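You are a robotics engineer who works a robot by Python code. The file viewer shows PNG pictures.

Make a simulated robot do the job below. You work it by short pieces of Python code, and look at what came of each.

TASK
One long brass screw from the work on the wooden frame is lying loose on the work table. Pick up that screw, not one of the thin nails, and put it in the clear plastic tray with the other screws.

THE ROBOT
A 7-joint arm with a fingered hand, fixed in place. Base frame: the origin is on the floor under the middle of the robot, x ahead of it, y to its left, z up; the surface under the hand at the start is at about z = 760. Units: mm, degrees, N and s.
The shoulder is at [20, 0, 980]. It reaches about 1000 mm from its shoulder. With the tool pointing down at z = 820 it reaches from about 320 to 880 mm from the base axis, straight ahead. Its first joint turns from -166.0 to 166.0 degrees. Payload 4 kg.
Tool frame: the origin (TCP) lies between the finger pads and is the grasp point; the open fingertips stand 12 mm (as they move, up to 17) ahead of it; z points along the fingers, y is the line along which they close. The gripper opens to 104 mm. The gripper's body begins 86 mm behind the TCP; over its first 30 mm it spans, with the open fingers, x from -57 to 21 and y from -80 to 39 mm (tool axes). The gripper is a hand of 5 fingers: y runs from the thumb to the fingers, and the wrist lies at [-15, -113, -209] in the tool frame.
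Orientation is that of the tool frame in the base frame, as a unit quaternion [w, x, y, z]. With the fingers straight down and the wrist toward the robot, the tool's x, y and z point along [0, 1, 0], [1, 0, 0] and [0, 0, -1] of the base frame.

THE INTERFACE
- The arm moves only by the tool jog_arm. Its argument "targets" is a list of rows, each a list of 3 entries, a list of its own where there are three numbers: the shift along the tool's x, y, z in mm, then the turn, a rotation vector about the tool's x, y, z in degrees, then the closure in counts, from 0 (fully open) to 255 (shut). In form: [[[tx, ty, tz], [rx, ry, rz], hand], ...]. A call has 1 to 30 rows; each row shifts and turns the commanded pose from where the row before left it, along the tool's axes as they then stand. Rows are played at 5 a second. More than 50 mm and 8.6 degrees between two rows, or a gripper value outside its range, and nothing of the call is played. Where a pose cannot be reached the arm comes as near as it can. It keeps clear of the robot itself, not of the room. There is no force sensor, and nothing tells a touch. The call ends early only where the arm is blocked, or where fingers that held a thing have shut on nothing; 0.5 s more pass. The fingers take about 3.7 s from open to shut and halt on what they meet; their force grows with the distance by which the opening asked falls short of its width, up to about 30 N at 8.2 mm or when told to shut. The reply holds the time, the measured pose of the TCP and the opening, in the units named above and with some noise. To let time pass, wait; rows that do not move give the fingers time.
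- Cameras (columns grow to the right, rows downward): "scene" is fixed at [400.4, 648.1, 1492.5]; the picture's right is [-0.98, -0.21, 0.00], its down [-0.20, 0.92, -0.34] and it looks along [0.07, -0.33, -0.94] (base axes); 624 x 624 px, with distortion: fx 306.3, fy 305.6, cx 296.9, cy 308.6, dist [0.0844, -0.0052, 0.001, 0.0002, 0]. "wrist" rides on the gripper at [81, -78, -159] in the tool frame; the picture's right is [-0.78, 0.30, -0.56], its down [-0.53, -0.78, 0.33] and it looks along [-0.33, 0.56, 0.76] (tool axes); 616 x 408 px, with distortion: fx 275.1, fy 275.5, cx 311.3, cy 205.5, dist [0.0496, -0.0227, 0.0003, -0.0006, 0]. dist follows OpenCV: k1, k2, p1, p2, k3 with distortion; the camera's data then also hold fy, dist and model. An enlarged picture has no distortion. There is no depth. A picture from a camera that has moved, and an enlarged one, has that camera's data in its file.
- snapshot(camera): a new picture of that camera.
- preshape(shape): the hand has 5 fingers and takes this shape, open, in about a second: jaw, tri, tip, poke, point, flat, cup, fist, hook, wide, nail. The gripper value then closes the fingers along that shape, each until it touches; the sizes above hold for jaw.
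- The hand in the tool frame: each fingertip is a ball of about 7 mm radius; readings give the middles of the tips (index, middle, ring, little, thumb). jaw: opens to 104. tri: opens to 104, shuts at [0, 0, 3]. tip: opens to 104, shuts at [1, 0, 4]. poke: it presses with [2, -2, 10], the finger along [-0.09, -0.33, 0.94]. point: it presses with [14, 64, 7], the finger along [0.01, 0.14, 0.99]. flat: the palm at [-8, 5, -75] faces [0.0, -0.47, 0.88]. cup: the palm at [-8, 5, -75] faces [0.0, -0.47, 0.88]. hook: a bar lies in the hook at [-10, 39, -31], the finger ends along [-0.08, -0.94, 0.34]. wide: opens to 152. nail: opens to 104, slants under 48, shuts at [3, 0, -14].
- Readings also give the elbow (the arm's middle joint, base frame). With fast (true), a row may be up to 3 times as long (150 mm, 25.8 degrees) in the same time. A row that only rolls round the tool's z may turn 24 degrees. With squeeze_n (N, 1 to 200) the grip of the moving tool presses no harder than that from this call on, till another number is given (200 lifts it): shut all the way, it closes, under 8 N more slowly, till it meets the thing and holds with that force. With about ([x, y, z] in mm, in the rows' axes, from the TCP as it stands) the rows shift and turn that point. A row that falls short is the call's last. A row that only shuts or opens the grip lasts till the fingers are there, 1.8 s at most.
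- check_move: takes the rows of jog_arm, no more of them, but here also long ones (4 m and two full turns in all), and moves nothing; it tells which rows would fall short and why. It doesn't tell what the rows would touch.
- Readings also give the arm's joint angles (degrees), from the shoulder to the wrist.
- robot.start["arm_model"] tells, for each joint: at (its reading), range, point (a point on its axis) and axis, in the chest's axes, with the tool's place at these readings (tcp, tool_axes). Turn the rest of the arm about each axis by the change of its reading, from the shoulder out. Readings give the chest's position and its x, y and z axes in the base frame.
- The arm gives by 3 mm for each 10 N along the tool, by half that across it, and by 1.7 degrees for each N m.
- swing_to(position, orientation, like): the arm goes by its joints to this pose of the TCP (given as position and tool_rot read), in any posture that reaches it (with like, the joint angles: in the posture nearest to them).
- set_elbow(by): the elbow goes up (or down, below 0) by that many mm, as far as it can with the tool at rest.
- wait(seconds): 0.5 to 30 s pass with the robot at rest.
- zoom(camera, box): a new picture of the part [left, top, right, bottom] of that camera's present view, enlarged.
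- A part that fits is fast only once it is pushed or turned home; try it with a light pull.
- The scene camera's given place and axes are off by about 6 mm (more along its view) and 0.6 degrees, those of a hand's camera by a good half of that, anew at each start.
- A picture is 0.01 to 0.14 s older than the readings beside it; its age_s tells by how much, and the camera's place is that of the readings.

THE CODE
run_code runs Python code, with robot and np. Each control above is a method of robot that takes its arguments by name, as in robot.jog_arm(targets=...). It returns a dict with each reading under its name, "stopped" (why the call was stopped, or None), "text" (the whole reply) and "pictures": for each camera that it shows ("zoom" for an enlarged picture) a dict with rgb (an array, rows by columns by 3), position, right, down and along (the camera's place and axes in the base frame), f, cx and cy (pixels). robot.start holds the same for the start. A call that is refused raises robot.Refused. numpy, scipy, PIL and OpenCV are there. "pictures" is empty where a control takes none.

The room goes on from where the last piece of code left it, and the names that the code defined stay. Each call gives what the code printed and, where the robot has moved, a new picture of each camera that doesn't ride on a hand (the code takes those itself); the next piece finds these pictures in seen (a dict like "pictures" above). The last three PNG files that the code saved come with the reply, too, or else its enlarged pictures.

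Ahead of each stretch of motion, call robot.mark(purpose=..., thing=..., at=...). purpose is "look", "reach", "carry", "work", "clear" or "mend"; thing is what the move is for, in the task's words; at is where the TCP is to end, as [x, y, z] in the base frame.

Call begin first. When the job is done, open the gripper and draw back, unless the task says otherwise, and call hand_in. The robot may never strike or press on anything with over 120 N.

Request:
begin()

```text
The code runs in /workdir/runs/start0.
t: 0.0
position: [358.9, 427.9, 1075.5]
tool_rot: [0.0, 0.707, 0.707, 0.0]
grip_width: 103.7
shape: jaw
fingertips: [[5.6, 57.7, 3.0], [-10.6, 59.2, 3.4], [-28.1, 59.1, 0.4], [-43.2, 56.8, -19.0], [-0.5, -58.8, 1.8]]
joint angles: [-96.2, 18.9, -45.2, 85.0, -18.9, 60.4, 61.5]
elbow: [6.6, 119.4, 1339.2]
chest position: [0.7, 0.4, 979.7]
chest axes: [[1.0, 0.0, 0.0], [0.0, 1.0, 0.0], [0.0, 0.0, 1.0]]
at 0 s; pictures: scene
```

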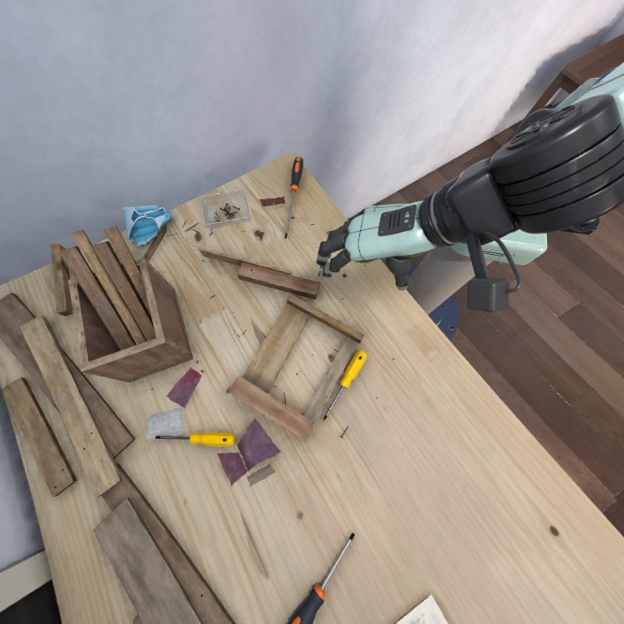

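```python
from PIL import Image
print(robot.start.keys())
print(robot.start['text'])
print(robot.start['arm_model'])
def sv(p,n):
    Image.fromarray(np.asarray(p['rgb']).astype(np.uint8)).save(n)
Z={}
for n,b in dict(a=[295,382,395,482],b=[180,160,300,280],c=[190,250,390,450]).items():
    r=robot.zoom(camera='scene',box=b); p=r['pictures']['zoom']; Z[n]=p; sv(p,n+'.png')
    print({k:v for k,v in p.items() if k!='rgb'},p['rgb'].shape)
```

```text
dict_keys(['stopped', 'text', 't', 'position', 'tool_rot', 'grip_width', 'shape', 'fingertips', 'joint angles', 'elbow', 'chest position', 'chest axes', 'pictures', 'arm_model'])
t: 0.0
position: [358.9, 427.9, 1075.5]
tool_rot: [0.0, 0.707, 0.707, 0.0]
grip_width: 103.7
shape: jaw
fingertips: [[5.6, 57.7, 3.0], [-10.6, 59.2, 3.4], [-28.1, 59.1, 0.4], [-43.2, 56.8, -19.0], [-0.5, -58.8, 1.8]]
joint angles: [-96.2, 18.9, -45.2, 85.0, -18.9, 60.4, 61.5]
elbow: [6.6, 119.4, 1339.2]
chest position: [0.7, 0.4, 979.7]
chest axes: [[1.0, 0.0, 0.0], [0.0, 1.0, 0.0], [0.0, 0.0, 1.0]]
{'at': [-96.19, 18.88, -45.22, 84.99, -18.91, 60.38, 61.53], 'range': [[-164.0, 164.0], [-84.0, 118.0], [-147.0, 147.0], [2.0, 152.0], [-164.0, 164.0], [-115.0, 115.0], [-172.0, 172.0]], 'point': [[20.0, 0.0, -190.0], [20.0, 0.0, 0.0], [16.0, 36.7, 107.9], [6.7, 122.2, 359.6], [83.2, 215.2, 342.0], [245.5, 412.7, 304.7], [287.7, 412.8, 248.8]], 'axis': [[0.0, 0.0, -1.0], [-0.9942, -0.1078, 0.0], [-0.0349, 0.3217, 0.9462], [-0.7727, 0.5918, -0.2296], [0.6283, 0.7644, -0.1443], [-0.7018, 0.4769, -0.5292], [0.6024, 0.0007, -0.7982]], 'slides': [False, False, False, False, False, False, False], 'tcp': [359.1, 427.9, 95.6], 'tool_axes': [[-0.0002, 1.0, 0.0007], [1.0, 0.0002, 0.0007], [0.0007, 0.0007, -1.0]]}
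{'position': array([ 400.4,  648.1, 1492.5]), 'right': array([-0.9773, -0.2116,  0.    ]), 'down': array([-0.199 ,  0.9191, -0.34  ]), 'along': array([ 0.072 , -0.3323, -0.9404]), 'f': 1938.5, 'cx': 11.8, 'cy': -453.1, 'age_s': 0.114} (624, 624, 3)
{'position': array([ 400.4,  648.1, 1492.5]), 'right': array([-0.9773, -0.2116,  0.    ]), 'down': array([-0.199 ,  0.9191, -0.34  ]), 'along': array([ 0.072 , -0.3323, -0.9404]), 'f': 1611.6, 'cx': 607.4, 'cy': 771.5, 'age_s': 0.114} (624, 624, 3)
{'position': array([ 400.4,  648.1, 1492.5]), 'right': array([-0.9773, -0.2116,  0.    ]), 'down': array([-0.199 ,  0.9191, -0.34  ]), 'along': array([ 0.072 , -0.3323, -0.9404]), 'f': 965.8, 'cx': 333.2, 'cy': 184.9, 'age_s': 0.114} (624, 624, 3)
at 0 s; pictures: a.png, b.png, c.png
```

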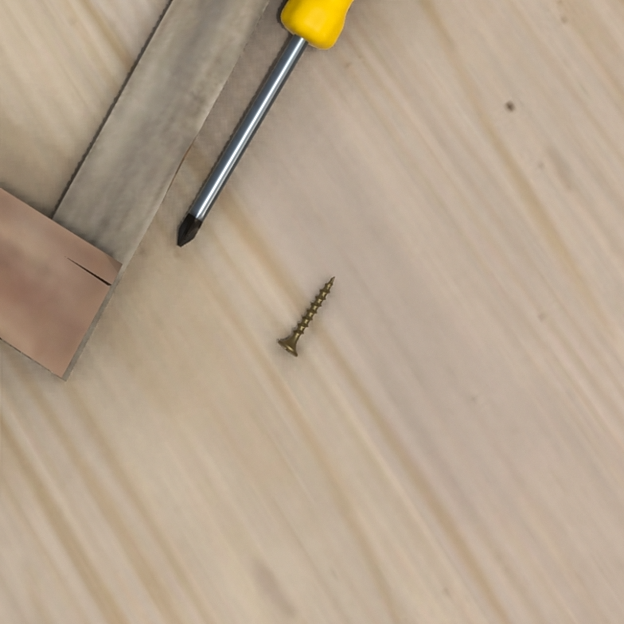

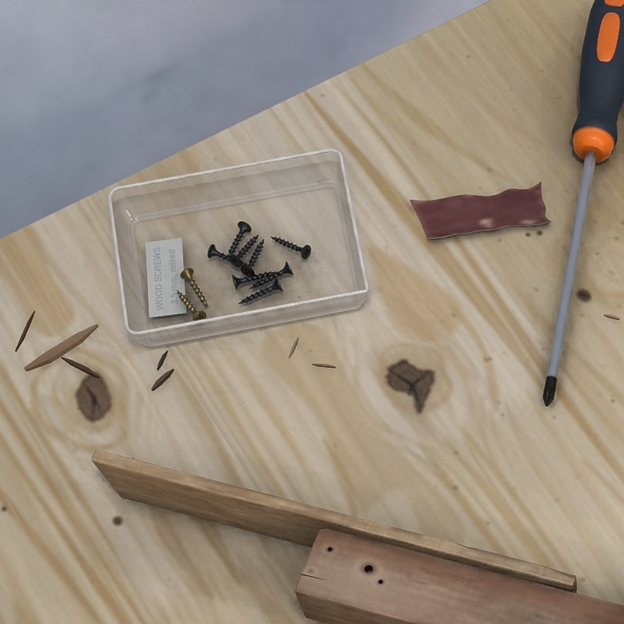

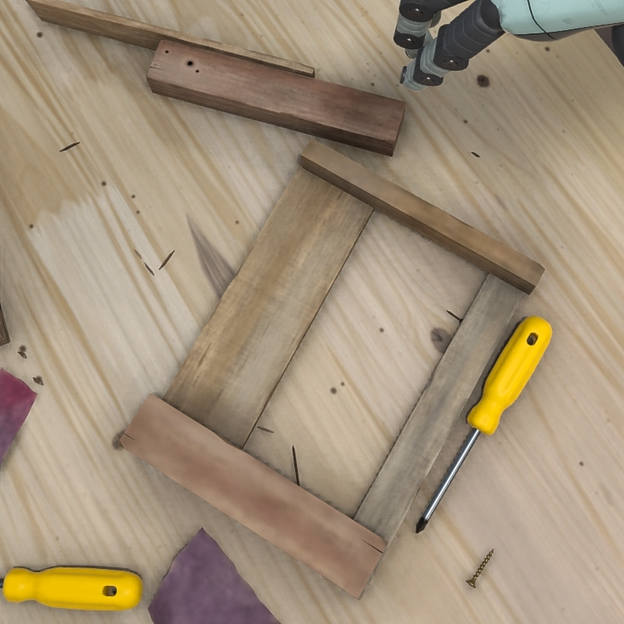

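```python
def ray(p,u,v):
    d=np.array(p['along'])+np.array(p['right'])*(u-p['cx'])/p['f']+np.array(p['down'])*(v-p['cy'])/p['f']
    return np.array(p['position']),d/np.linalg.norm(d)
def onz(p,u,v,z):
    o,d=ray(p,u,v); return o+d*(z-o[2])/d[2]
print('head',onz(Z['a'],288,348,764),'tip',onz(Z['a'],334,277,761))
print('driver tip',onz(Z['a'],181,244,764),onz(Z['a'],300,38,770),'frame corner',onz(Z['a'],65,380,780),onz(Z['a'],121,265,780))
for u,v in [(110,188),(341,150),(368,290),(128,335)]:
    print('rim',onz(Z['b'],u,v,790))
for u,v in [(128,215),(340,181),(364,306),(143,348)]:
    print('bot',onz(Z['b'],u,v,760))
for n,b in dict(d=[290,330,624,624],e=[100,380,350,624],f=[100,180,330,400]).items():
    r=robot.zoom(camera='scene',box=b); p=r['pictures']['zoom']; Z[n]=p; sv(p,n+'.png')
```

```text
head [299.65132842 659.81097097 764.        ] tip [287.17005375 633.51161414 761.        ]
driver tip [342.22195283 634.21533722 764.        ] [313.32892432 555.95968816 770.        ] frame corner [373.94374727 685.40646354 780.        ] [362.46731926 645.59603289 780.        ]
rim [783.48077742 132.57953678 790.        ]
rim [669.74998648  82.33273694 790.        ]
rim [632.07563275 166.15227011 790.        ]
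rim [745.4052182  218.89352612 790.        ]
bot [784.39284997 125.88640553 760.        ]
bot [676.10856521  78.892686   760.        ]
bot [641.39241767 155.97816684 760.        ]
bot [749.76850615 206.69269428 760.        ]
at 0 s; pictures: d.png, e.png, f.png
```

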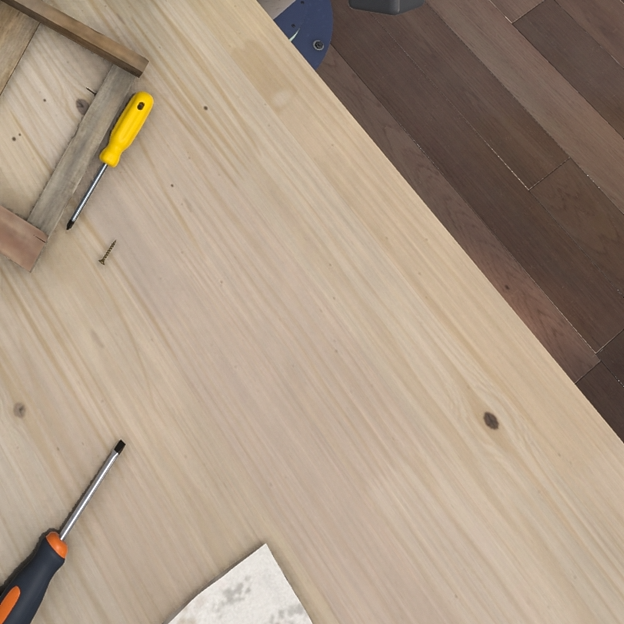

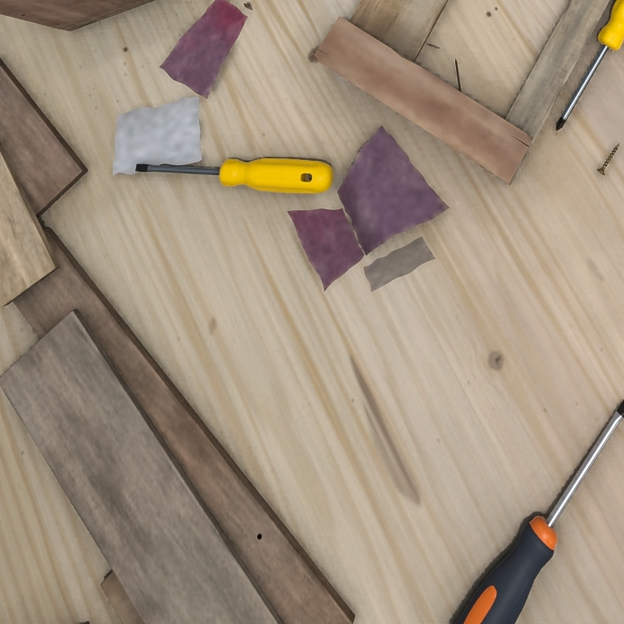

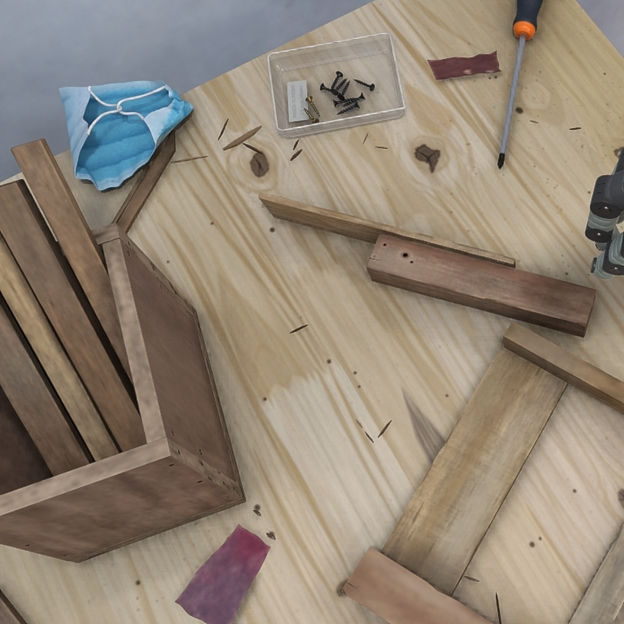

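```python
r=robot.snapshot(camera='wrist'); W0=r['pictures']['wrist']; sv(W0,'w0.png'); print({k:v for k,v in W0.items() if k!='rgb'})
```

```text
{'position': array([ 280.4,  508.5, 1234.3]), 'right': array([ 0.2963, -0.7765,  0.5562]), 'down': array([-0.7758, -0.5353, -0.334 ]), 'along': array([ 0.5571, -0.3325, -0.761 ]), 'f': 275.1, 'cx': 311.3, 'cy': 205.5, 'fy': 275.5, 'dist': array([ 0.0496, -0.0227,  0.0003, -0.0006,  0.    ]), 'model': 'radial', 'age_s': 0.117}
at 0 s; pictures: w0.png
```

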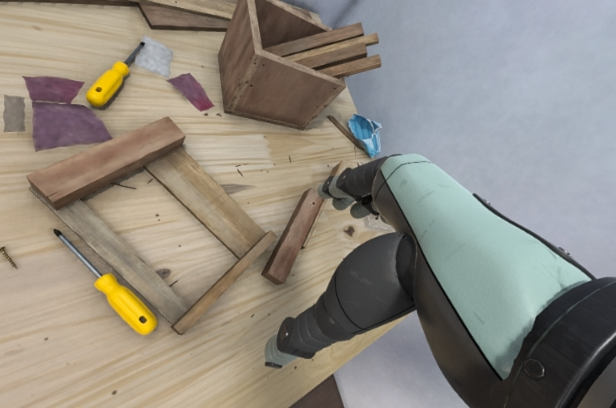

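```python
for n,b in dict(g=[0,200,110,310],h=[100,130,260,290]).items():
    r=robot.zoom(camera='wrist',box=b); p=r['pictures']['zoom']; Z[n]=p; sv(p,n+'.png');print({k:v for k,v in p.items() if k!='rgb'},p['rgb'].shape)
r=robot.zoom(camera='scene',box=[320,407,370,457]); Z['i']=r['pictures']['zoom']; sv(Z['i'],'i.png')
```

```text
{'position': array([ 280.4,  508.5, 1234.3]), 'right': array([ 0.2963, -0.7765,  0.5562]), 'down': array([-0.7758, -0.5353, -0.334 ]), 'along': array([ 0.5571, -0.3325, -0.761 ]), 'f': 1052.4, 'cx': 1180.2, 'cy': 20.8, 'age_s': 0.117} (411, 616, 3)
{'position': array([ 280.4,  508.5, 1234.3]), 'right': array([ 0.2963, -0.7765,  0.5562]), 'down': array([-0.7758, -0.5353, -0.334 ]), 'along': array([ 0.5571, -0.3325, -0.761 ]), 'f': 711.2, 'cx': 641.0, 'cy': 193.9, 'age_s': 0.117} (411, 616, 3)
at 0 s; pictures: g.png, h.png, i.png
```

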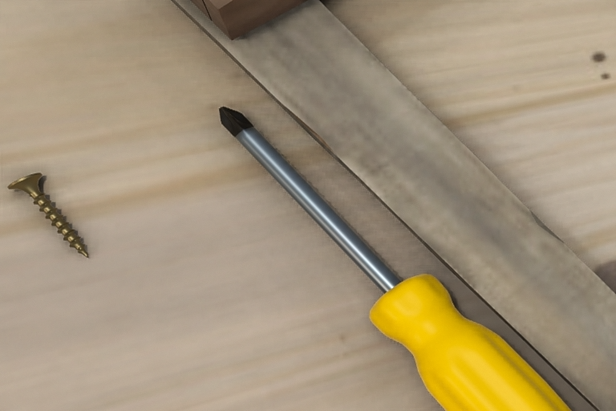

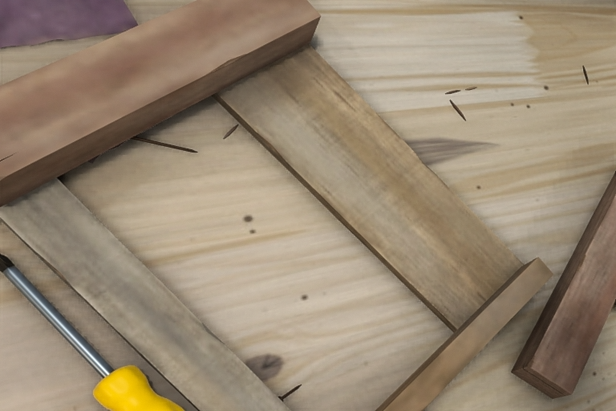

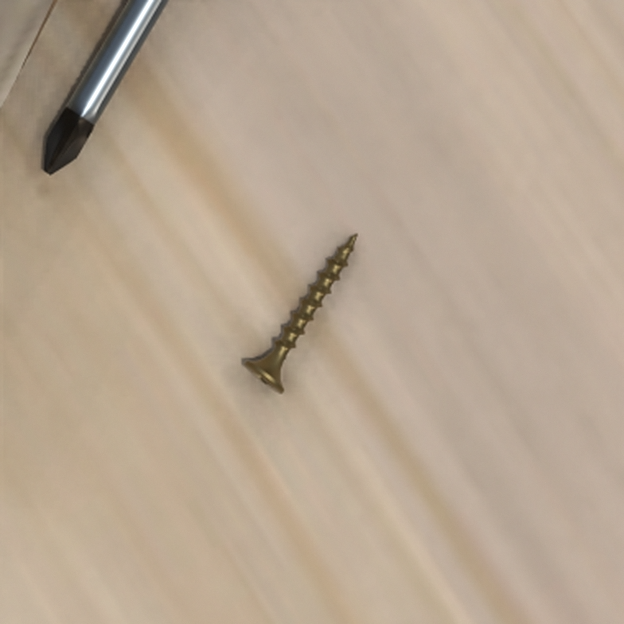

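```python
np.set_printoptions(precision=1,suppress=True)
def tri(*obs):
    A=np.zeros((3,3));b=np.zeros(3);R=[]
    for p,u,v in obs:
        o,d=ray(p,u,v);M=np.eye(3)-np.outer(d,d);A+=M;b+=M@o;R.append((o,M))
    x=np.linalg.solve(A,b)
    return x,[round(float(np.linalg.norm(M@(x-o))),1) for o,M in R]
print('tip',tri((Z['i'],357,234),(Z['g'],88,257)))
print('head',tri((Z['i'],262,377),(Z['g'],24,180)))
print('drv',tri((Z['i'],48,173),(Z['g'],221,108)))
print('dot',tri((Z['c'],333,390),(Z['h'],248,218)))
print('dot2',tri((Z['c'],381,330),(Z['h'],304,297)))
print('dot3',tri((Z['c'],104,183),(Z['h'],546,88)))
print('frame',tri((Z['c'],544,268),(Z['h'],376,411)))
print('frame2',tri((Z['c'],152,394),(Z['h'],320,16)))
print('frame3',tri((Z['c'],312,140),(Z['h'],552,274)))
print(onz(Z['g'],88,257,761),onz(Z['g'],24,180,764))
```

```text
tip (array([297.4, 628.1, 779.5]), [9.3, 9.3])
head (array([309.7, 654.3, 780.7]), [9.0, 9.0])
drv (array([351. , 629.3, 785.5]), [9.0, 9.0])
dot (array([425.4, 546.9, 793.9]), [7.9, 7.9])
dot2 (array([399.8, 498. , 798.5]), [7.7, 7.7])
dot3 (array([626.5, 432.6, 800.9]), [6.5, 6.5])
frame (array([322.6, 477.1, 990.8]), [16.1, 16.1])
frame2 (array([542.4, 580.5, 833.3]), [7.7, 7.7])
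frame3 (array([473.7, 381.3, 842.4]), [6.0, 6.0])
[305.7 626.8 761. ] [318.2 653.8 764. ]
at 0 s; pictures: none, as the robot has not moved
```

```python
from scipy.spatial.transform import Rotation as Ro
def q2R(q): return Ro.from_quat([q[1],q[2],q[3],q[0]]).as_matrix()
R0=np.array([[0,1,0],[1,0,0],[0,0,-1.]])
def Ryaw(a): return Ro.from_euler('z',a,degrees=True).as_matrix()@R0
cmdP=np.array(robot.start['position'],float); cmdR=R0.copy()
def rows_from(poses,P=None,R=None):
    P=cmdP.copy() if P is None else P.copy(); R=cmdR.copy() if R is None else R.copy(); rows=[]
    for p,Rn,h in poses:
        rows.append([(R.T@(np.array(p)-P)).tolist(),Ro.from_matrix(R.T@Rn).as_rotvec(degrees=True).tolist(),int(round(h))])
        P=np.array(p,float);R=Rn
    return rows
def go(poses,**kw):
    global cmdP,cmdR,last
    last=robot.jog_arm(targets=rows_from(poses),**kw)
    cmdP=np.array(poses[-1][0],float);cmdR=poses[-1][1]
    print(last['text']); print('stopped',last['stopped'],'cmd',cmdP)
    return last
for yaw in (-25,-40,0):
    r=robot.check_move(targets=rows_from([([310,641,850],Ryaw(-25),0),([310,641,755],Ryaw(-25),0),([310,641,880],Ryaw(-25),0),([720,140,880],Ryaw(yaw),0),([720,140,770],Ryaw(yaw),0)]))
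    print(r['text'])
```

```text
every row is in reach
fingertips at the last pose, as now bent (base frame): [[776.0, 121.0, 767.0], [769.0, 105.0, 766.0], [762.0, 90.0, 770.0], [754.0, 77.0, 789.0], [667.0, 165.0, 768.0]]
every row is in reach
fingertips at the last pose, as now bent (base frame): [[769.0, 108.0, 767.0], [759.0, 94.0, 766.0], [748.0, 81.0, 770.0], [737.0, 71.0, 789.0], [675.0, 178.0, 768.0]]
every row is in reach
fingertips at the last pose, as now bent (base frame): [[778.0, 146.0, 767.0], [779.0, 129.0, 766.0], [779.0, 112.0, 770.0], [777.0, 97.0, 789.0], [661.0, 140.0, 768.0]]
at 0 s; pictures: scene
```

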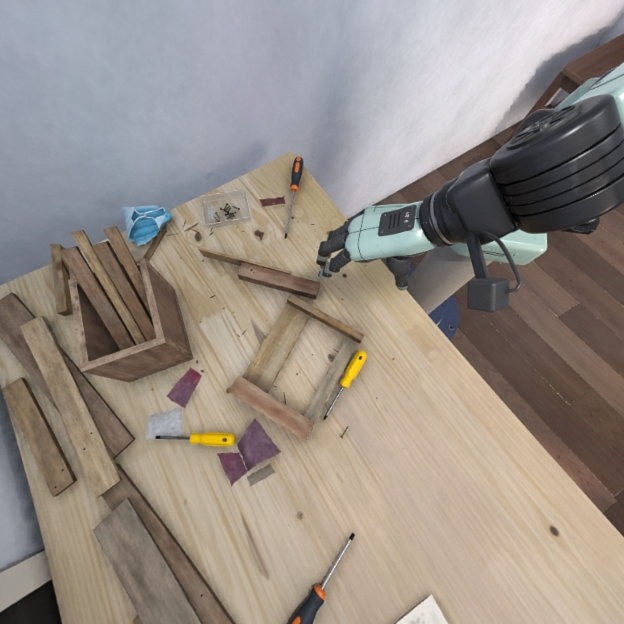

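```python
def tiles(cam,boxes): return [robot.zoom(camera=cam,box=b)['pictures']['zoom'] for b in boxes]
WB=[[x,y,x+180,y+120] for x in (0,140,280) for y in (0,96,192,288)]
SB=[[x,y,x+130,y+130] for x in (170,270,370) for y in (150,250,350,450)]
V={'s':tiles('scene',SB),'w0':tiles('wrist',WB)}
RD={'w0':robot.start}
robot.mark(purpose='reach',thing='long brass screw',at=[311,640,860])
r=robot.preshape(shape='nail'); print(r['text'])
def sm(t): return t*t*(3-2*t)
P0=cmdP.copy(); P1=np.array([311,640,860.]); C=np.array([311,640,1010.])
N=13; poses=[]
for i in range(1,N+1):
    s=sm(i/N); poses.append(((1-s)**2*P0+2*s*(1-s)*C+s*s*P1,Ryaw(-25*s),min(200,200*i/N)))
go(poses)
RD['w1']=last
r=robot.snapshot(camera='wrist'); W1=r['pictures']['wrist']; sv(W1,'w1.png')
V['w1']=tiles('wrist',WB)
```

```text
t: 0.9
position: [358.9, 427.9, 1075.5]
tool_rot: [0.0, 0.707, 0.707, 0.0]
grip_width: 103.2
shape: nail
fingertips: [[0.7, 58.4, 2.8], [-8.6, -4.6, -42.3], [-25.1, -8.2, -51.3], [-37.2, -8.9, -55.1], [-0.5, -58.8, 1.8]]
joint angles: [-96.2, 18.9, -45.2, 85.0, -18.9, 60.4, 61.6]
elbow: [6.6, 119.4, 1339.2]
chest position: [0.7, 0.4, 979.7]
chest axes: [[1.0, 0.0, 0.0], [0.0, 1.0, 0.0], [0.0, 0.0, 1.0]]
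t: 4.1
position: [311.3, 638.1, 861.2]
tool_rot: [-0.001, 0.843, 0.537, 0.0]
grip_width: 25.5
shape: nail
fingertips: [[2.1, 18.8, -13.7], [-8.7, -4.3, -47.2], [-25.0, -6.9, -54.4], [-37.3, -7.6, -61.3], [2.0, -21.3, -15.5]]
joint angles: [-88.3, 64.3, -37.3, 44.8, -3.8, 79.4, 95.0]
elbow: [30.4, 339.8, 1145.3]
joints allow a turn about the tool's z of: [30.0, -190.0]
chest position: [0.7, 0.4, 979.7]
chest axes: [[1.0, 0.0, 0.0], [0.0, 1.0, 0.0], [0.0, 0.0, 1.0]]
stopped None cmd [311. 640. 860.]
at 4 s; pictures: scene, w1.png
```

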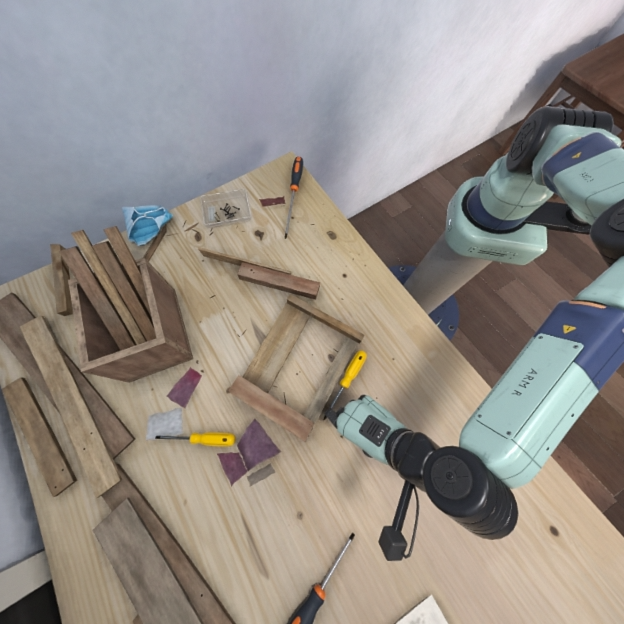

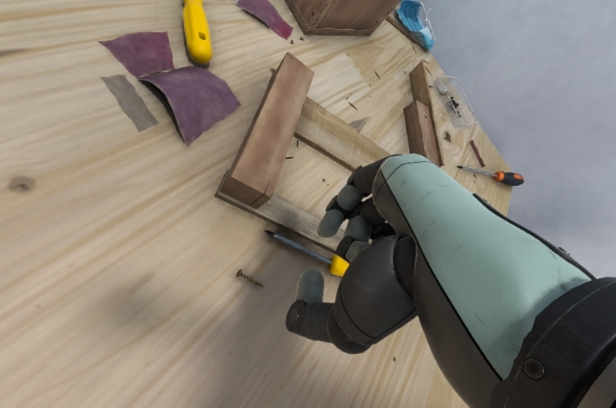

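```python
for n,b in dict(j=[205,215,325,295],k=[260,190,380,330],l=[395,60,515,140]).items():
    r=robot.zoom(camera='wrist',box=b); p=r['pictures']['zoom']; Z[n]=p; sv(p,n+'.png');print({k:np.round(v,4).tolist() for k,v in p.items() if k!='rgb'},p['rgb'].shape)
print(r['text'])
```

```text
{'position': [273.8, 744.5, 1019.7], 'right': [-0.0585, -0.83, 0.5547], 'down': [-0.9301, -0.1566, -0.3323], 'along': [0.3627, -0.5354, -0.7627], 'f': 1421.7, 'cx': 545.2, 'cy': -48.7, 'age_s': 0.104} (411, 616, 3)
{'position': [273.8, 744.5, 1019.7], 'right': [-0.0585, -0.83, 0.5547], 'down': [-0.9301, -0.1566, -0.3323], 'along': [0.3627, -0.5354, -0.7627], 'f': 814.6, 'cx': 282.2, 'cy': 45.9, 'age_s': 0.104} (411, 616, 3)
{'position': [273.8, 744.5, 1019.7], 'right': [-0.0585, -0.83, 0.5547], 'down': [-0.9301, -0.1566, -0.3323], 'along': [0.3627, -0.5354, -0.7627], 'f': 1428.9, 'cx': -425.4, 'cy': 744.0, 'age_s': 0.104} (411, 616, 3)
5.19 times; it has an f, cx and cy of its own
at 4 s; pictures: j.png, k.png, l.png
```

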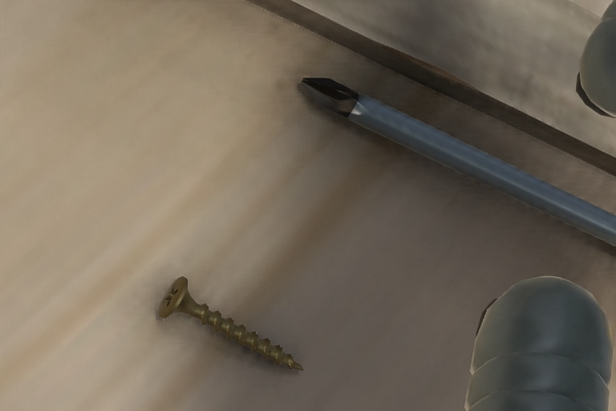

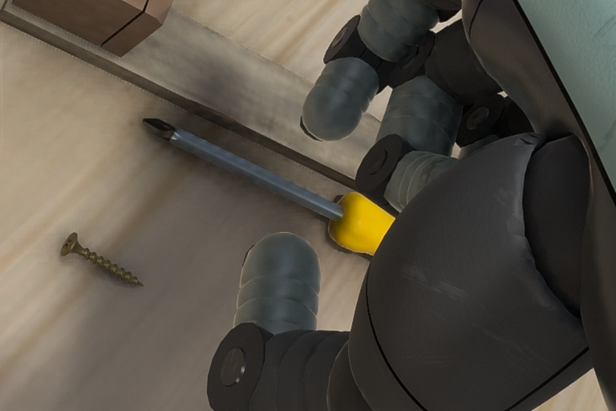

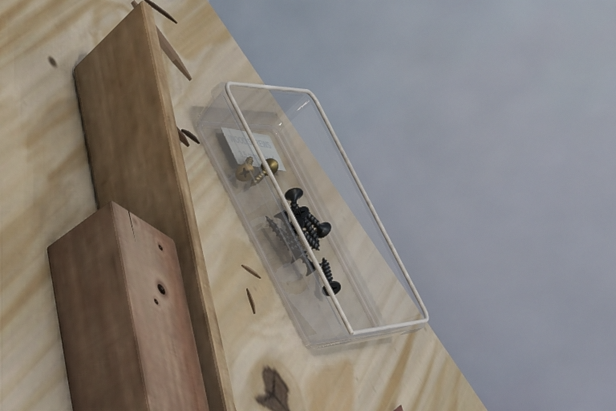

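```python
import cv2
print('tip',tri((Z['j'],303,369),(Z['g'],88,257)))
print('head',tri((Z['j'],171,298),(Z['g'],24,180)))
print('drv',tri((Z['j'],302,81),(Z['g'],221,108)))
def proj(p,X):
    d=np.asarray(X)-p['position']; z=d@p['along']
    return np.stack([p['cx']+p['f']*(d@p['right'])/z,p['cy']+p['f']*(d@p['down'])/z],-1),z
RES=0.5; X0,Y0=150,50; NX,NY=1400,1800
gx,gy=np.meshgrid(X0+RES*np.arange(NX),Y0+RES*np.arange(NY)); G=np.stack([gx,gy,np.full_like(gx,760)],-1)
def ortho(ts):
    acc=np.zeros((NY,NX,3));w=np.zeros((NY,NX))
    for p in ts:
        uv,z=proj(p,G);h,wd=p['rgb'].shape[:2]
        m=np.clip(np.minimum(np.minimum(uv[...,0],wd-1-uv[...,0]),np.minimum(uv[...,1],h-1-uv[...,1])),0,60)*(z>0)
        im=cv2.remap(np.asarray(p['rgb']),uv[...,0].astype('f'),uv[...,1].astype('f'),cv2.INTER_LINEAR)
        acc+=im*m[...,None];w+=m
    return (acc/np.maximum(w,1e-6)[...,None]).astype(np.uint8)
O={k:ortho(v) for k,v in V.items()}
Image.fromarray(np.hstack([O['s'],O['w0'],O['w1']])).resize((2100,900)).save('o.png')
```

```text
tip (array([303.1, 626.2, 762.7]), [2.5, 2.5])
head (array([315.4, 653.2, 764.8]), [2.7, 2.7])
drv (array([358.8, 627.8, 764.9]), [2.3, 2.3])
at 4 s; pictures: none, as the robot has not moved
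```

View /workdir/runs/start0/o.png

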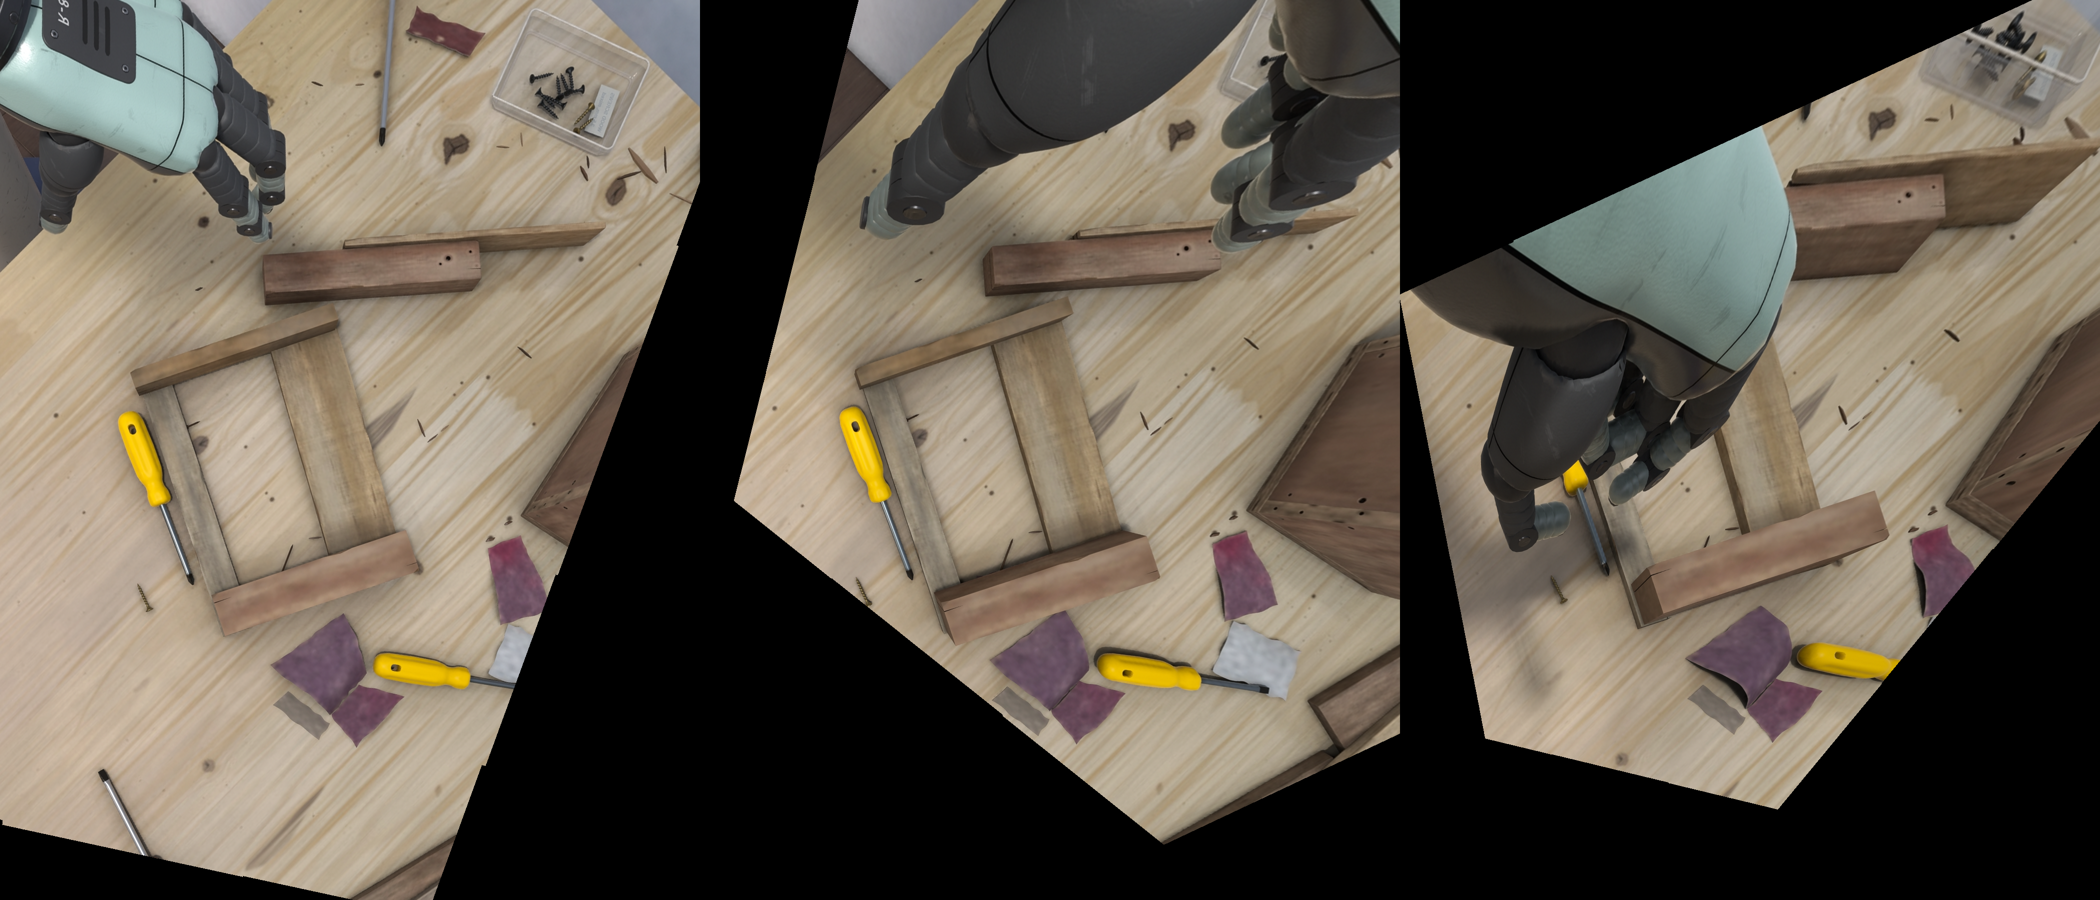

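```python
from scipy.optimize import least_squares
def hp(im):
    g=np.log(cv2.cvtColor(im,cv2.COLOR_RGB2GRAY).astype('f')+10)
    return cv2.GaussianBlur(g,(0,0),1.5)-cv2.GaussianBlur(g,(0,0),8)
def match(a,b,S=70,T=28):
    A,B=hp(O[a]),hp(O[b]);pa=[];pb=[]
    for y in range(S+T,NY-S-T,30):
        for x in range(S+T,NX-S-T,30):
            pt=O[a][y-T:y+T+1,x-T:x+T+1]
            if pt.max(-1).min()==0: continue
            m=cv2.matchTemplate(B[y-T-S:y+T+S+1,x-T-S:x+T+S+1],A[y-T:y+T+1,x-T:x+T+1],cv2.TM_CCOEFF_NORMED)
            _,mx,_,(i,j)=cv2.minMaxLoc(m)
            if mx<0.75 or min(i,j)<5 or max(i,j)>2*S-5: continue
            m2=m.copy();m2[j-4:j+5,i-4:i+5]=-1
            if m2.max()>mx-0.06: continue
            di=(m[j,i-1]-m[j,i+1])/(2*(m[j,i-1]-2*mx+m[j,i+1]));dj=(m[j-1,i]-m[j+1,i])/(2*(m[j-1,i]-2*mx+m[j+1,i]))
            pa.append((x,y));pb.append((x+i-S+di,y+j-S+dj))
    pa=np.array(pa,'f');pb=np.array(pb,'f')
    H,inl=cv2.findHomography(pa,pb,cv2.RANSAC,1.2);inl=inl.ravel()>0
    print(a,b,len(pa),inl.sum())
    f=lambda p:np.c_[X0+RES*p[inl,0],Y0+RES*p[inl,1],np.full(inl.sum(),760.)]
    return f(pa),f(pb)
M={(a,b):match(a,b) for a,b in [('w0','s'),('w1','s'),('w1','w0')]}
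def cam0(k):
    p=V[k][0]; return np.array(p['position']),np.c_[p['right'],p['down'],p['along']]
def cam(k,x):
    o,R=cam0(k)
    d=x[0:6] if k=='s' else x[6:12]
    o2=o+R@d[:3];R2=R@Ro.from_rotvec(d[3:],degrees=True).as_matrix()
    if k!='s':
        i=WK.index(k);e=x[13+6*i:19+6*i];o2=o2+e[:3];R2=Ro.from_rotvec(e[3:],degrees=True).as_matrix()@R2
    return o2,R2
def cray(k,d,x):
    o,R=cam0(k);o2,R2=cam(k,x);return o2,d@R@R2.T
def onplane(k,X,x):
    o2,d=cray(k,X-cam0(k)[0],x);return o2+d*((x[12]-o2[2])/d[:,2])[:,None]
def fit():
    def res(x):
        r=[x[0:3]/[6,6,10],x[3:6]/.6,x[6:9]/3.5,x[9:12]/.35,[(x[12]-760)/6]]
        for i in range(len(WK)): r+=[x[13+6*i:16+6*i]/.4,x[16+6*i:19+6*i]/.08]
        for (a,b),(A,B) in M.items(): r.append(((onplane(a,A,x)-onplane(b,B,x))[:,:2]/.6).ravel())
        return np.concatenate(r)
    x=np.zeros(13+6*len(WK));x[12]=760
    s=least_squares(res,x);sd=np.sqrt(np.diag(np.linalg.inv(s.jac.T@s.jac)))
    with np.printoptions(precision=2): print(s.x,'\nsd',sd[:13],'rms',np.sqrt(np.mean(s.fun**2)))
    return s.x
WK=['w0','w1'];xs=fit()
def ctri(*obs):
    A=np.zeros((3,3));b=np.zeros(3);R=[]
    for k,p,u,v in obs:
        o,d=cray(k,ray(p,u,v)[1],xs);d/=np.linalg.norm(d);Mm=np.eye(3)-np.outer(d,d);A+=Mm;b+=Mm@o;R.append((o,Mm))
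    x=np.linalg.solve(A,b)
    return x,[round(float(np.linalg.norm(Mm@(x-o))),1) for o,Mm in R]
print('tip',ctri(('w1',Z['j'],303,369),('w0',Z['g'],88,257),('s',Z['i'],357,234)))
print('head',ctri(('w1',Z['j'],171,298),('w0',Z['g'],24,180),('s',Z['i'],262,377)))
for a,b in [((112,189),(310,91)),((339,152),(427,320)),((367,289),(352,333)),((130,333),(227,84))]:
    print('rim',ctri(('s',Z['b'],*a),('w1',Z['l'],*b)))
print('slat',ctri(('s',Z['b'],95,452),('w1',Z['l'],141,2)),'block',ctri(('s',Z['b'],320,530),('w1',Z['l'],111,202)))
```

```text
w0 s 431 242
w1 s 271 176
w1 w0 210 114
[ -5.76   1.48  -1.83   0.63  -0.61  -0.13  -1.72  -2.3    0.37  -0.36
  -0.39  -0.28 761.36  -0.1    0.11   0.03  -0.     0.08   0.01   0.08
  -0.12  -0.03  -0.02  -0.05  -0.  ] 
sd [1.82 2.04 3.03 0.07 0.11 0.22 2.45 2.05 2.64 0.14 0.1  0.19 3.  ] rms 0.3459913739841484
tip (array([301.1, 629.3, 762.6]), [0.0, 0.1, 0.2])
head (array([313.5, 656.2, 764.8]), [0.3, 0.2, 0.2])
rim (array([808.9, 120.1, 782.9]), [1.1, 1.1])
rim (array([693.5,  68.5, 782.5]), [0.3, 0.3])
rim (array([654. , 153.1, 782.6]), [0.1, 0.1])
rim (array([768.1, 207.1, 783.9]), [0.1, 0.1])
slat (array([757.7, 287.1, 795.8]), [1.6, 1.6]) block (array([647.8, 306.1, 780. ]), [12.7, 12.7])
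at 4 s; pictures: none, as the robot has not moved
```

```python
def cproj(k,p,X,x=None):
    x=xs if x is None else x
    o,R=cam(k,x);d=(np.asarray(X)-o)@R
    return np.array([p['cx']+p['f']*d[0]/d[2],p['cy']+p['f']*d[1]/d[2]])
def overlay(k,p,rd,n,extra=[]):
    im=cv2.resize(np.asarray(p['rgb']).copy(),None,fx=2,fy=2,interpolation=cv2.INTER_CUBIC)
    im=(255*(im/255.)**0.65).astype(np.uint8)
    R=q2R(rd['tool_rot']);P=np.array(rd['position'])
    for x,col in ((xs,(255,0,0)),(xs*0,(255,255,0))):
        o=cam(k,x)[0]
        for t in (rd['fingertips'][0],rd['fingertips'][4]):
            c=P+R@t;d=(c-o)/np.linalg.norm(c-o);a=np.cross(d,[0,0,1.]);a/=np.linalg.norm(a);b=np.cross(d,a)
            for th in np.linspace(0,2*np.pi,60):
                cv2.circle(im,tuple((2*cproj(k,p,c+7.2*(a*np.cos(th)+b*np.sin(th)),x)).astype(int).tolist()),1,col,-1)
        for e in extra: cv2.circle(im,tuple((2*cproj(k,p,e,x)).astype(int).tolist()),3,col,-1)
    Image.fromarray(im).save(n)
overlay('w1',Z['k'],RD['w1'],'ov.png')
```

```text
at 4 s; pictures: ov.png
```

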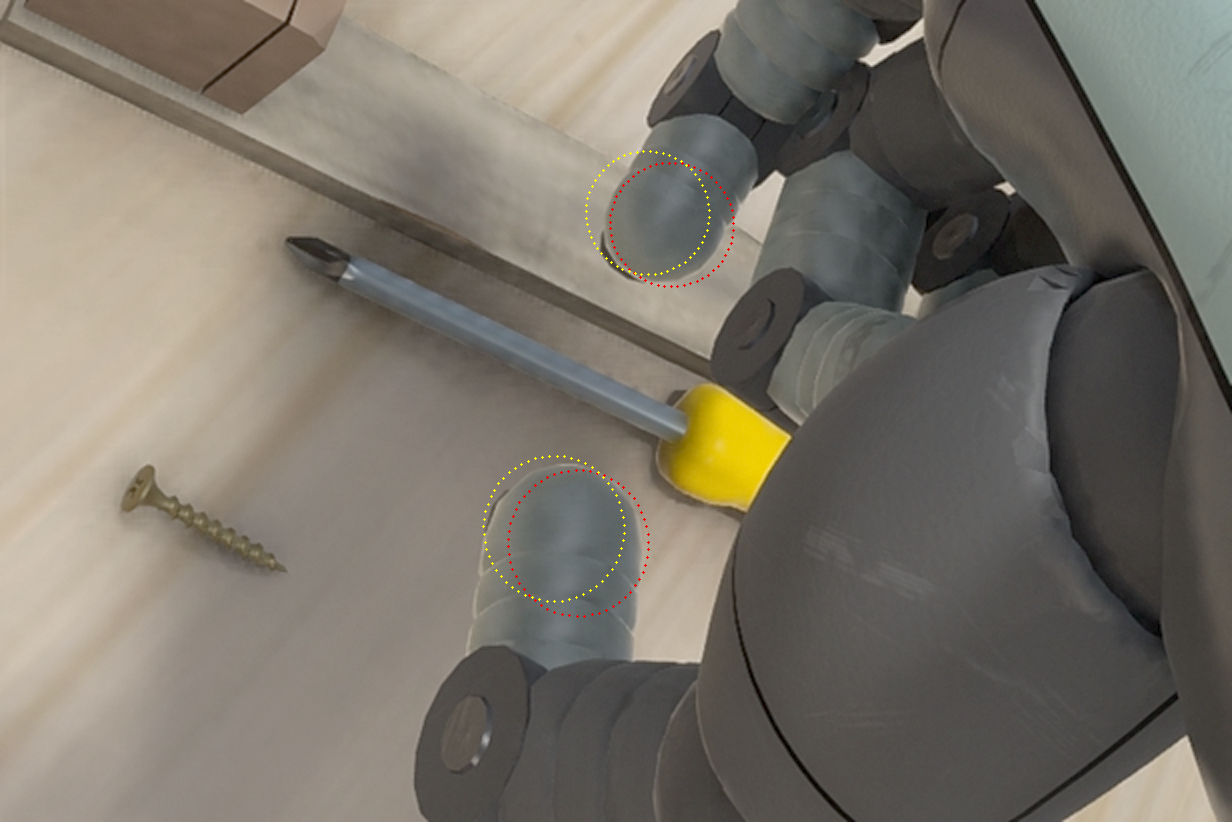

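```python
def line(P1,N,h0,h1,R=None):
    P0=cmdP.copy();P1=np.array(P1,float)
    return [(P0+(P1-P0)*sm(i/N),cmdR if R is None else R,h0+(h1-h0)*min(1,1.5*i/N)) for i in range(1,N+1)]
robot.mark(purpose='reach',thing='long brass screw',at=[308.2,642.3,762])
go(line([308.2,642.3,762],8,200,222))
RD['w2']=last
V['w2']=tiles('wrist',WB)
sv(robot.snapshot(camera='wrist')['pictures']['wrist'],'w2.png')
Z['m']=robot.zoom(camera='wrist',box=[245,205,395,305])['pictures']['zoom']
O['w2']=ortho(V['w2'])
for a,b in [('w2','s'),('w2','w1')]: M[(a,b)]=match(a,b)
WK.append('w2');xs=fit()
tip=ctri(('w1',Z['j'],303,369),('w0',Z['g'],88,257),('s',Z['i'],357,234))[0];head=ctri(('w1',Z['j'],171,298),('w0',Z['g'],24,180),('s',Z['i'],262,377))[0]
Rm=q2R(last['tool_rot']);print(tip,head,Rm.T@(tip-last['position']),Rm.T@(head-last['position']))
overlay('w2',Z['m'],last,'ov.png',[tip,head])
```

```text
t: 6.2
position: [307.8, 642.8, 763.0]
tool_rot: [-0.001, 0.843, 0.537, 0.0]
grip_width: 13.3
shape: nail
fingertips: [[2.5, 13.6, -13.3], [-8.7, -4.3, -47.2], [-25.2, -6.9, -56.6], [-37.6, -6.6, -61.3], [2.7, -15.0, -15.8]]
joint angles: [-89.0, 72.0, -37.5, 46.0, -1.2, 72.6, 99.1]
elbow: [26.6, 358.5, 1099.5]
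joints allow a turn about the tool's z of: [30.0, -200.0]
chest position: [0.7, 0.4, 979.7]
chest axes: [[1.0, 0.0, 0.0], [0.0, 1.0, 0.0], [0.0, 0.0, 1.0]]
stopped None cmd [308.2 642.3 762. ]
w2 s 79 46
w2 w1 166 80
[ -6.48   1.18  -2.01   0.61  -0.59  -0.1   -1.63  -2.64   0.6   -0.38
  -0.41  -0.26 761.03  -0.1    0.13   0.04  -0.     0.07   0.     0.21
   0.36  -0.08  -0.03  -0.04  -0.01  -0.14  -0.5    0.04   0.02   0.01
   0.01] 
sd [1.65 2.01 2.94 0.07 0.11 0.22 2.44 1.88 2.58 0.14 0.09 0.18 2.92] rms 0.3540653398103206
[301.6 629.6 762.3] [314.  656.5 764.5] [-14.6  -0.1   0.7] [15.1 -0.2 -1.5]
at 6 s; pictures: scene, w2.png, ov.png
```

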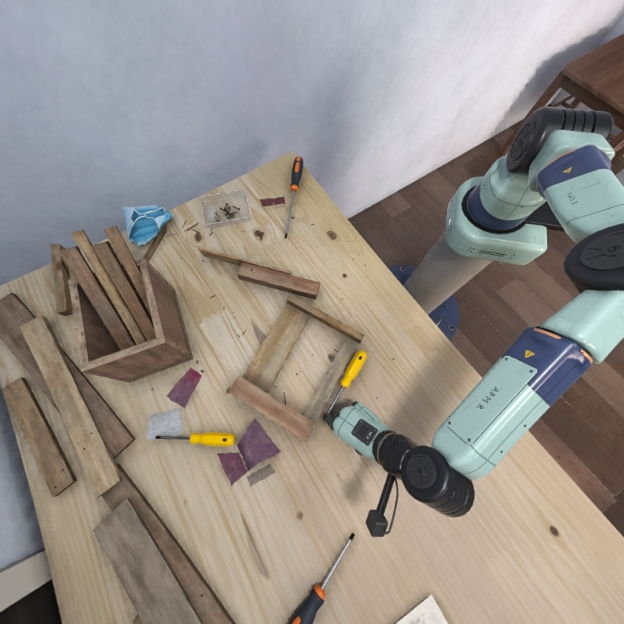

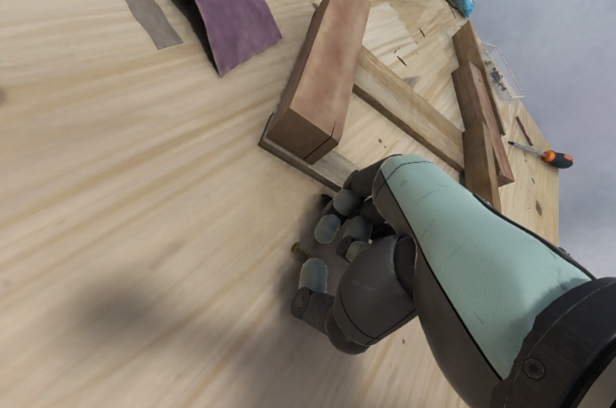

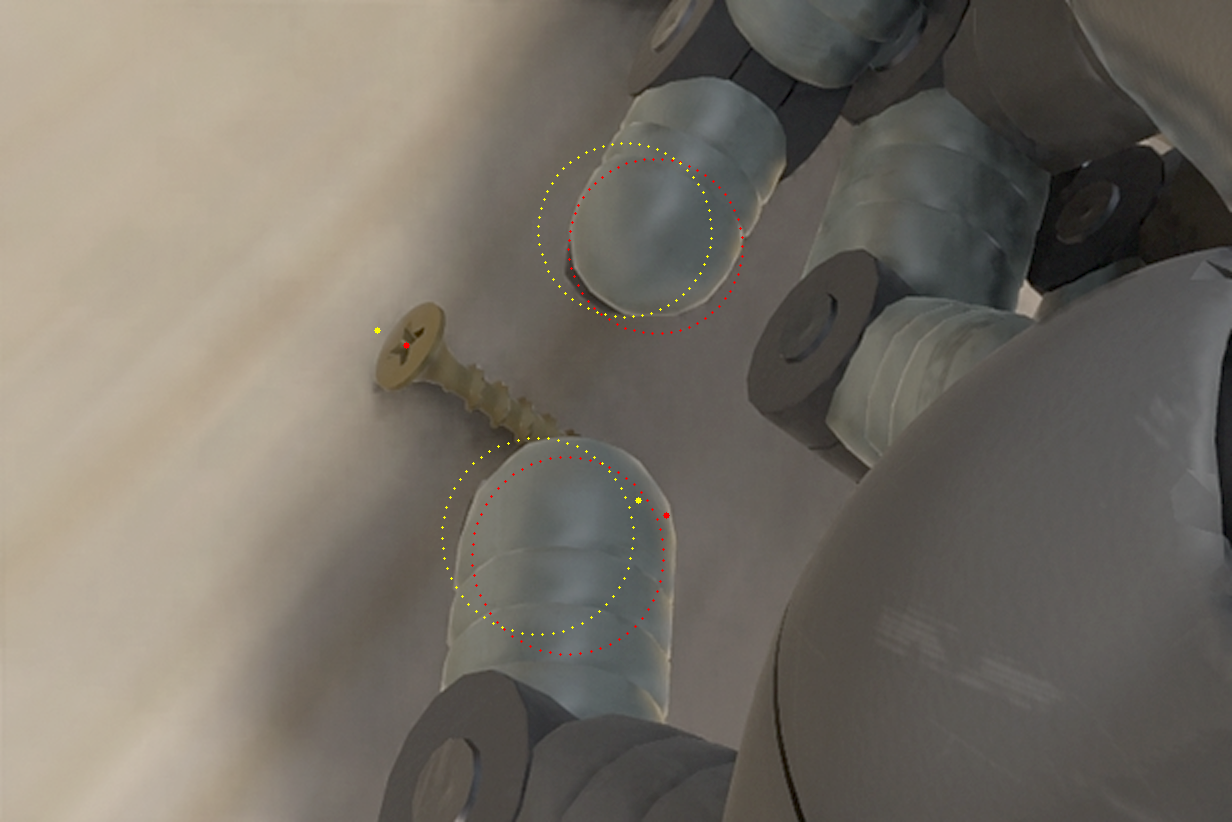

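```python
robot.mark(purpose='reach',thing='long brass screw',at=[308.2,642.3,752])
go(line([308.2,642.3,752],3,222,222))
Z['n']=robot.zoom(camera='wrist',box=[245,205,395,305])['pictures']['zoom']
V['t']=[Z['n']]
def br(p,n,g=0.65):
    im=cv2.resize(np.asarray(p['rgb']).copy(),None,fx=2,fy=2,interpolation=cv2.INTER_CUBIC)
    Image.fromarray((255*(im/255.)**g).astype(np.uint8)).save(n)
br(Z['n'],'n.png')
```

```text
t: 7.0
position: [308.3, 643.9, 753.1]
tool_rot: [-0.001, 0.843, 0.537, 0.0]
grip_width: 13.3
shape: nail
fingertips: [[3.6, 13.4, -14.2], [-8.7, -4.3, -47.2], [-25.2, -6.9, -56.6], [-37.6, -6.6, -61.3], [2.7, -15.0, -15.8]]
joint angles: [-88.8, 72.9, -37.3, 45.7, -1.1, 72.0, 99.5]
elbow: [27.1, 363.9, 1092.5]
joints allow a turn about the tool's z of: [30.0, -190.0]
chest position: [0.7, 0.4, 979.7]
chest axes: [[1.0, 0.0, 0.0], [0.0, 1.0, 0.0], [0.0, 0.0, 1.0]]
stopped None cmd [308.2 642.3 752. ]
at 7 s; pictures: scene, n.png
```

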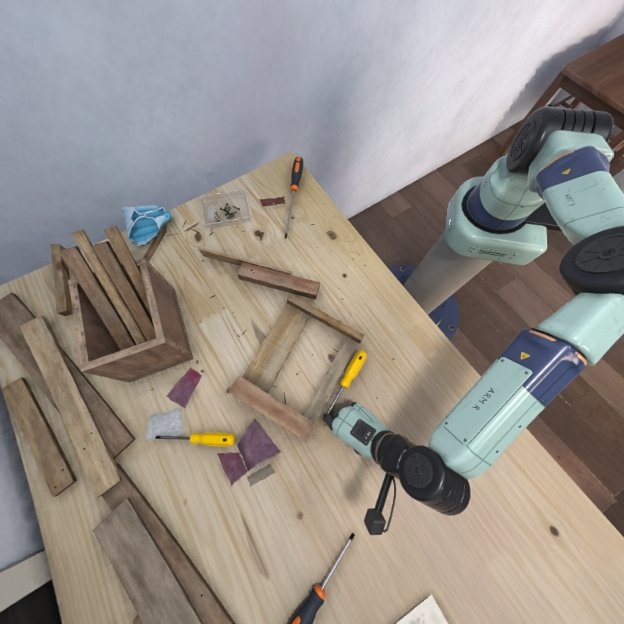

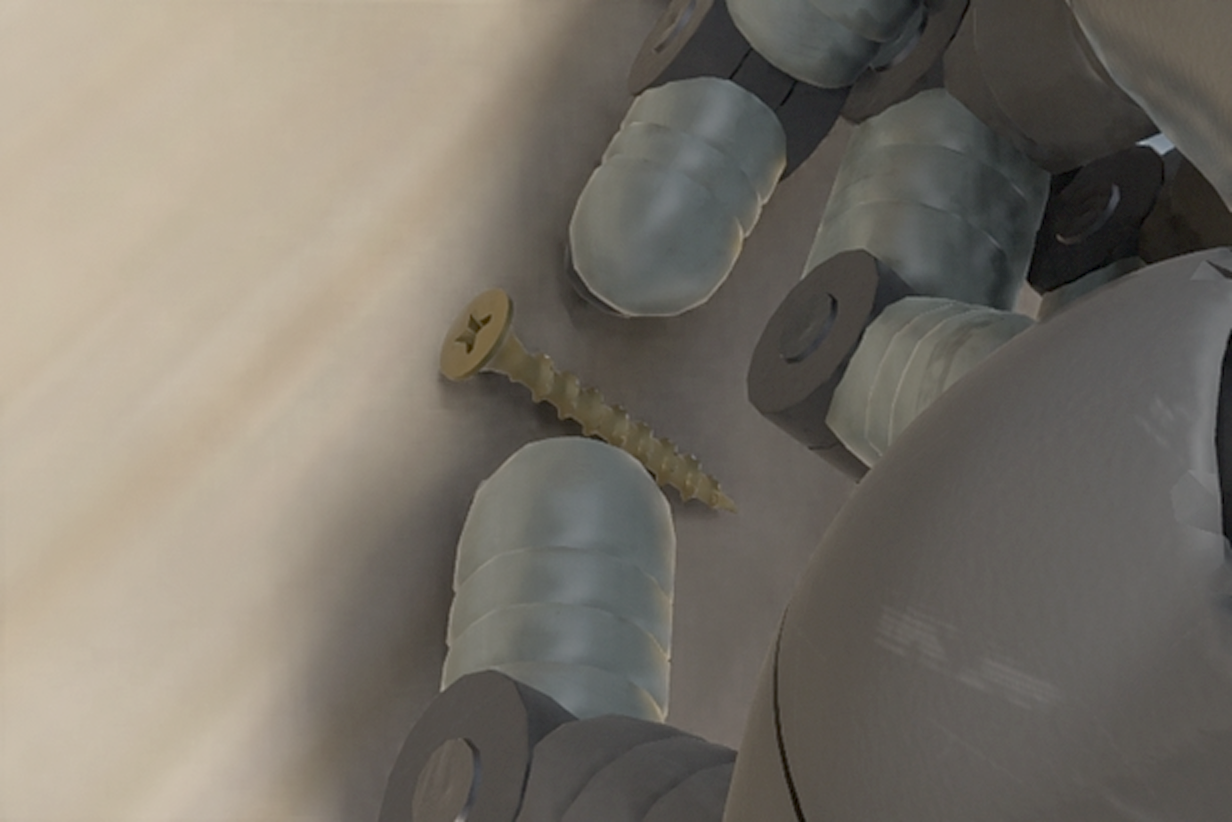

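```python
robot.mark(purpose='reach',thing='long brass screw',at=[308.2,642.3,750.5])
go([([308.2,642.3,750.5],cmdR,222),([308.2,642.3,750.5],cmdR,255)],squeeze_n=5)
Z['o']=robot.zoom(camera='wrist',box=[245,205,395,305])['pictures']['zoom']
br(Z['o'],'n.png')
```

```text
t: 8.8
position: [308.3, 642.0, 753.2]
tool_rot: [-0.001, 0.843, 0.537, 0.001]
grip_width: 0.0
shape: nail
fingertips: [[3.7, 5.0, -13.7], [-7.5, -2.7, -52.3], [-24.8, -7.1, -60.5], [-36.4, -7.0, -66.2], [3.4, -9.2, -15.9]]
joint angles: [-88.8, 72.9, -37.3, 45.8, -1.2, 71.8, 99.5]
elbow: [27.1, 363.9, 1092.5]
joints allow a turn about the tool's z of: [30.0, -190.0]
chest position: [0.7, 0.3, 979.7]
chest axes: [[1.0, 0.0, 0.0], [0.0, 1.0, 0.0001], [0.0, -0.0001, 1.0]]
stopped None cmd [308.2 642.3 750.5]
at 9 s; pictures: scene, n.png
```

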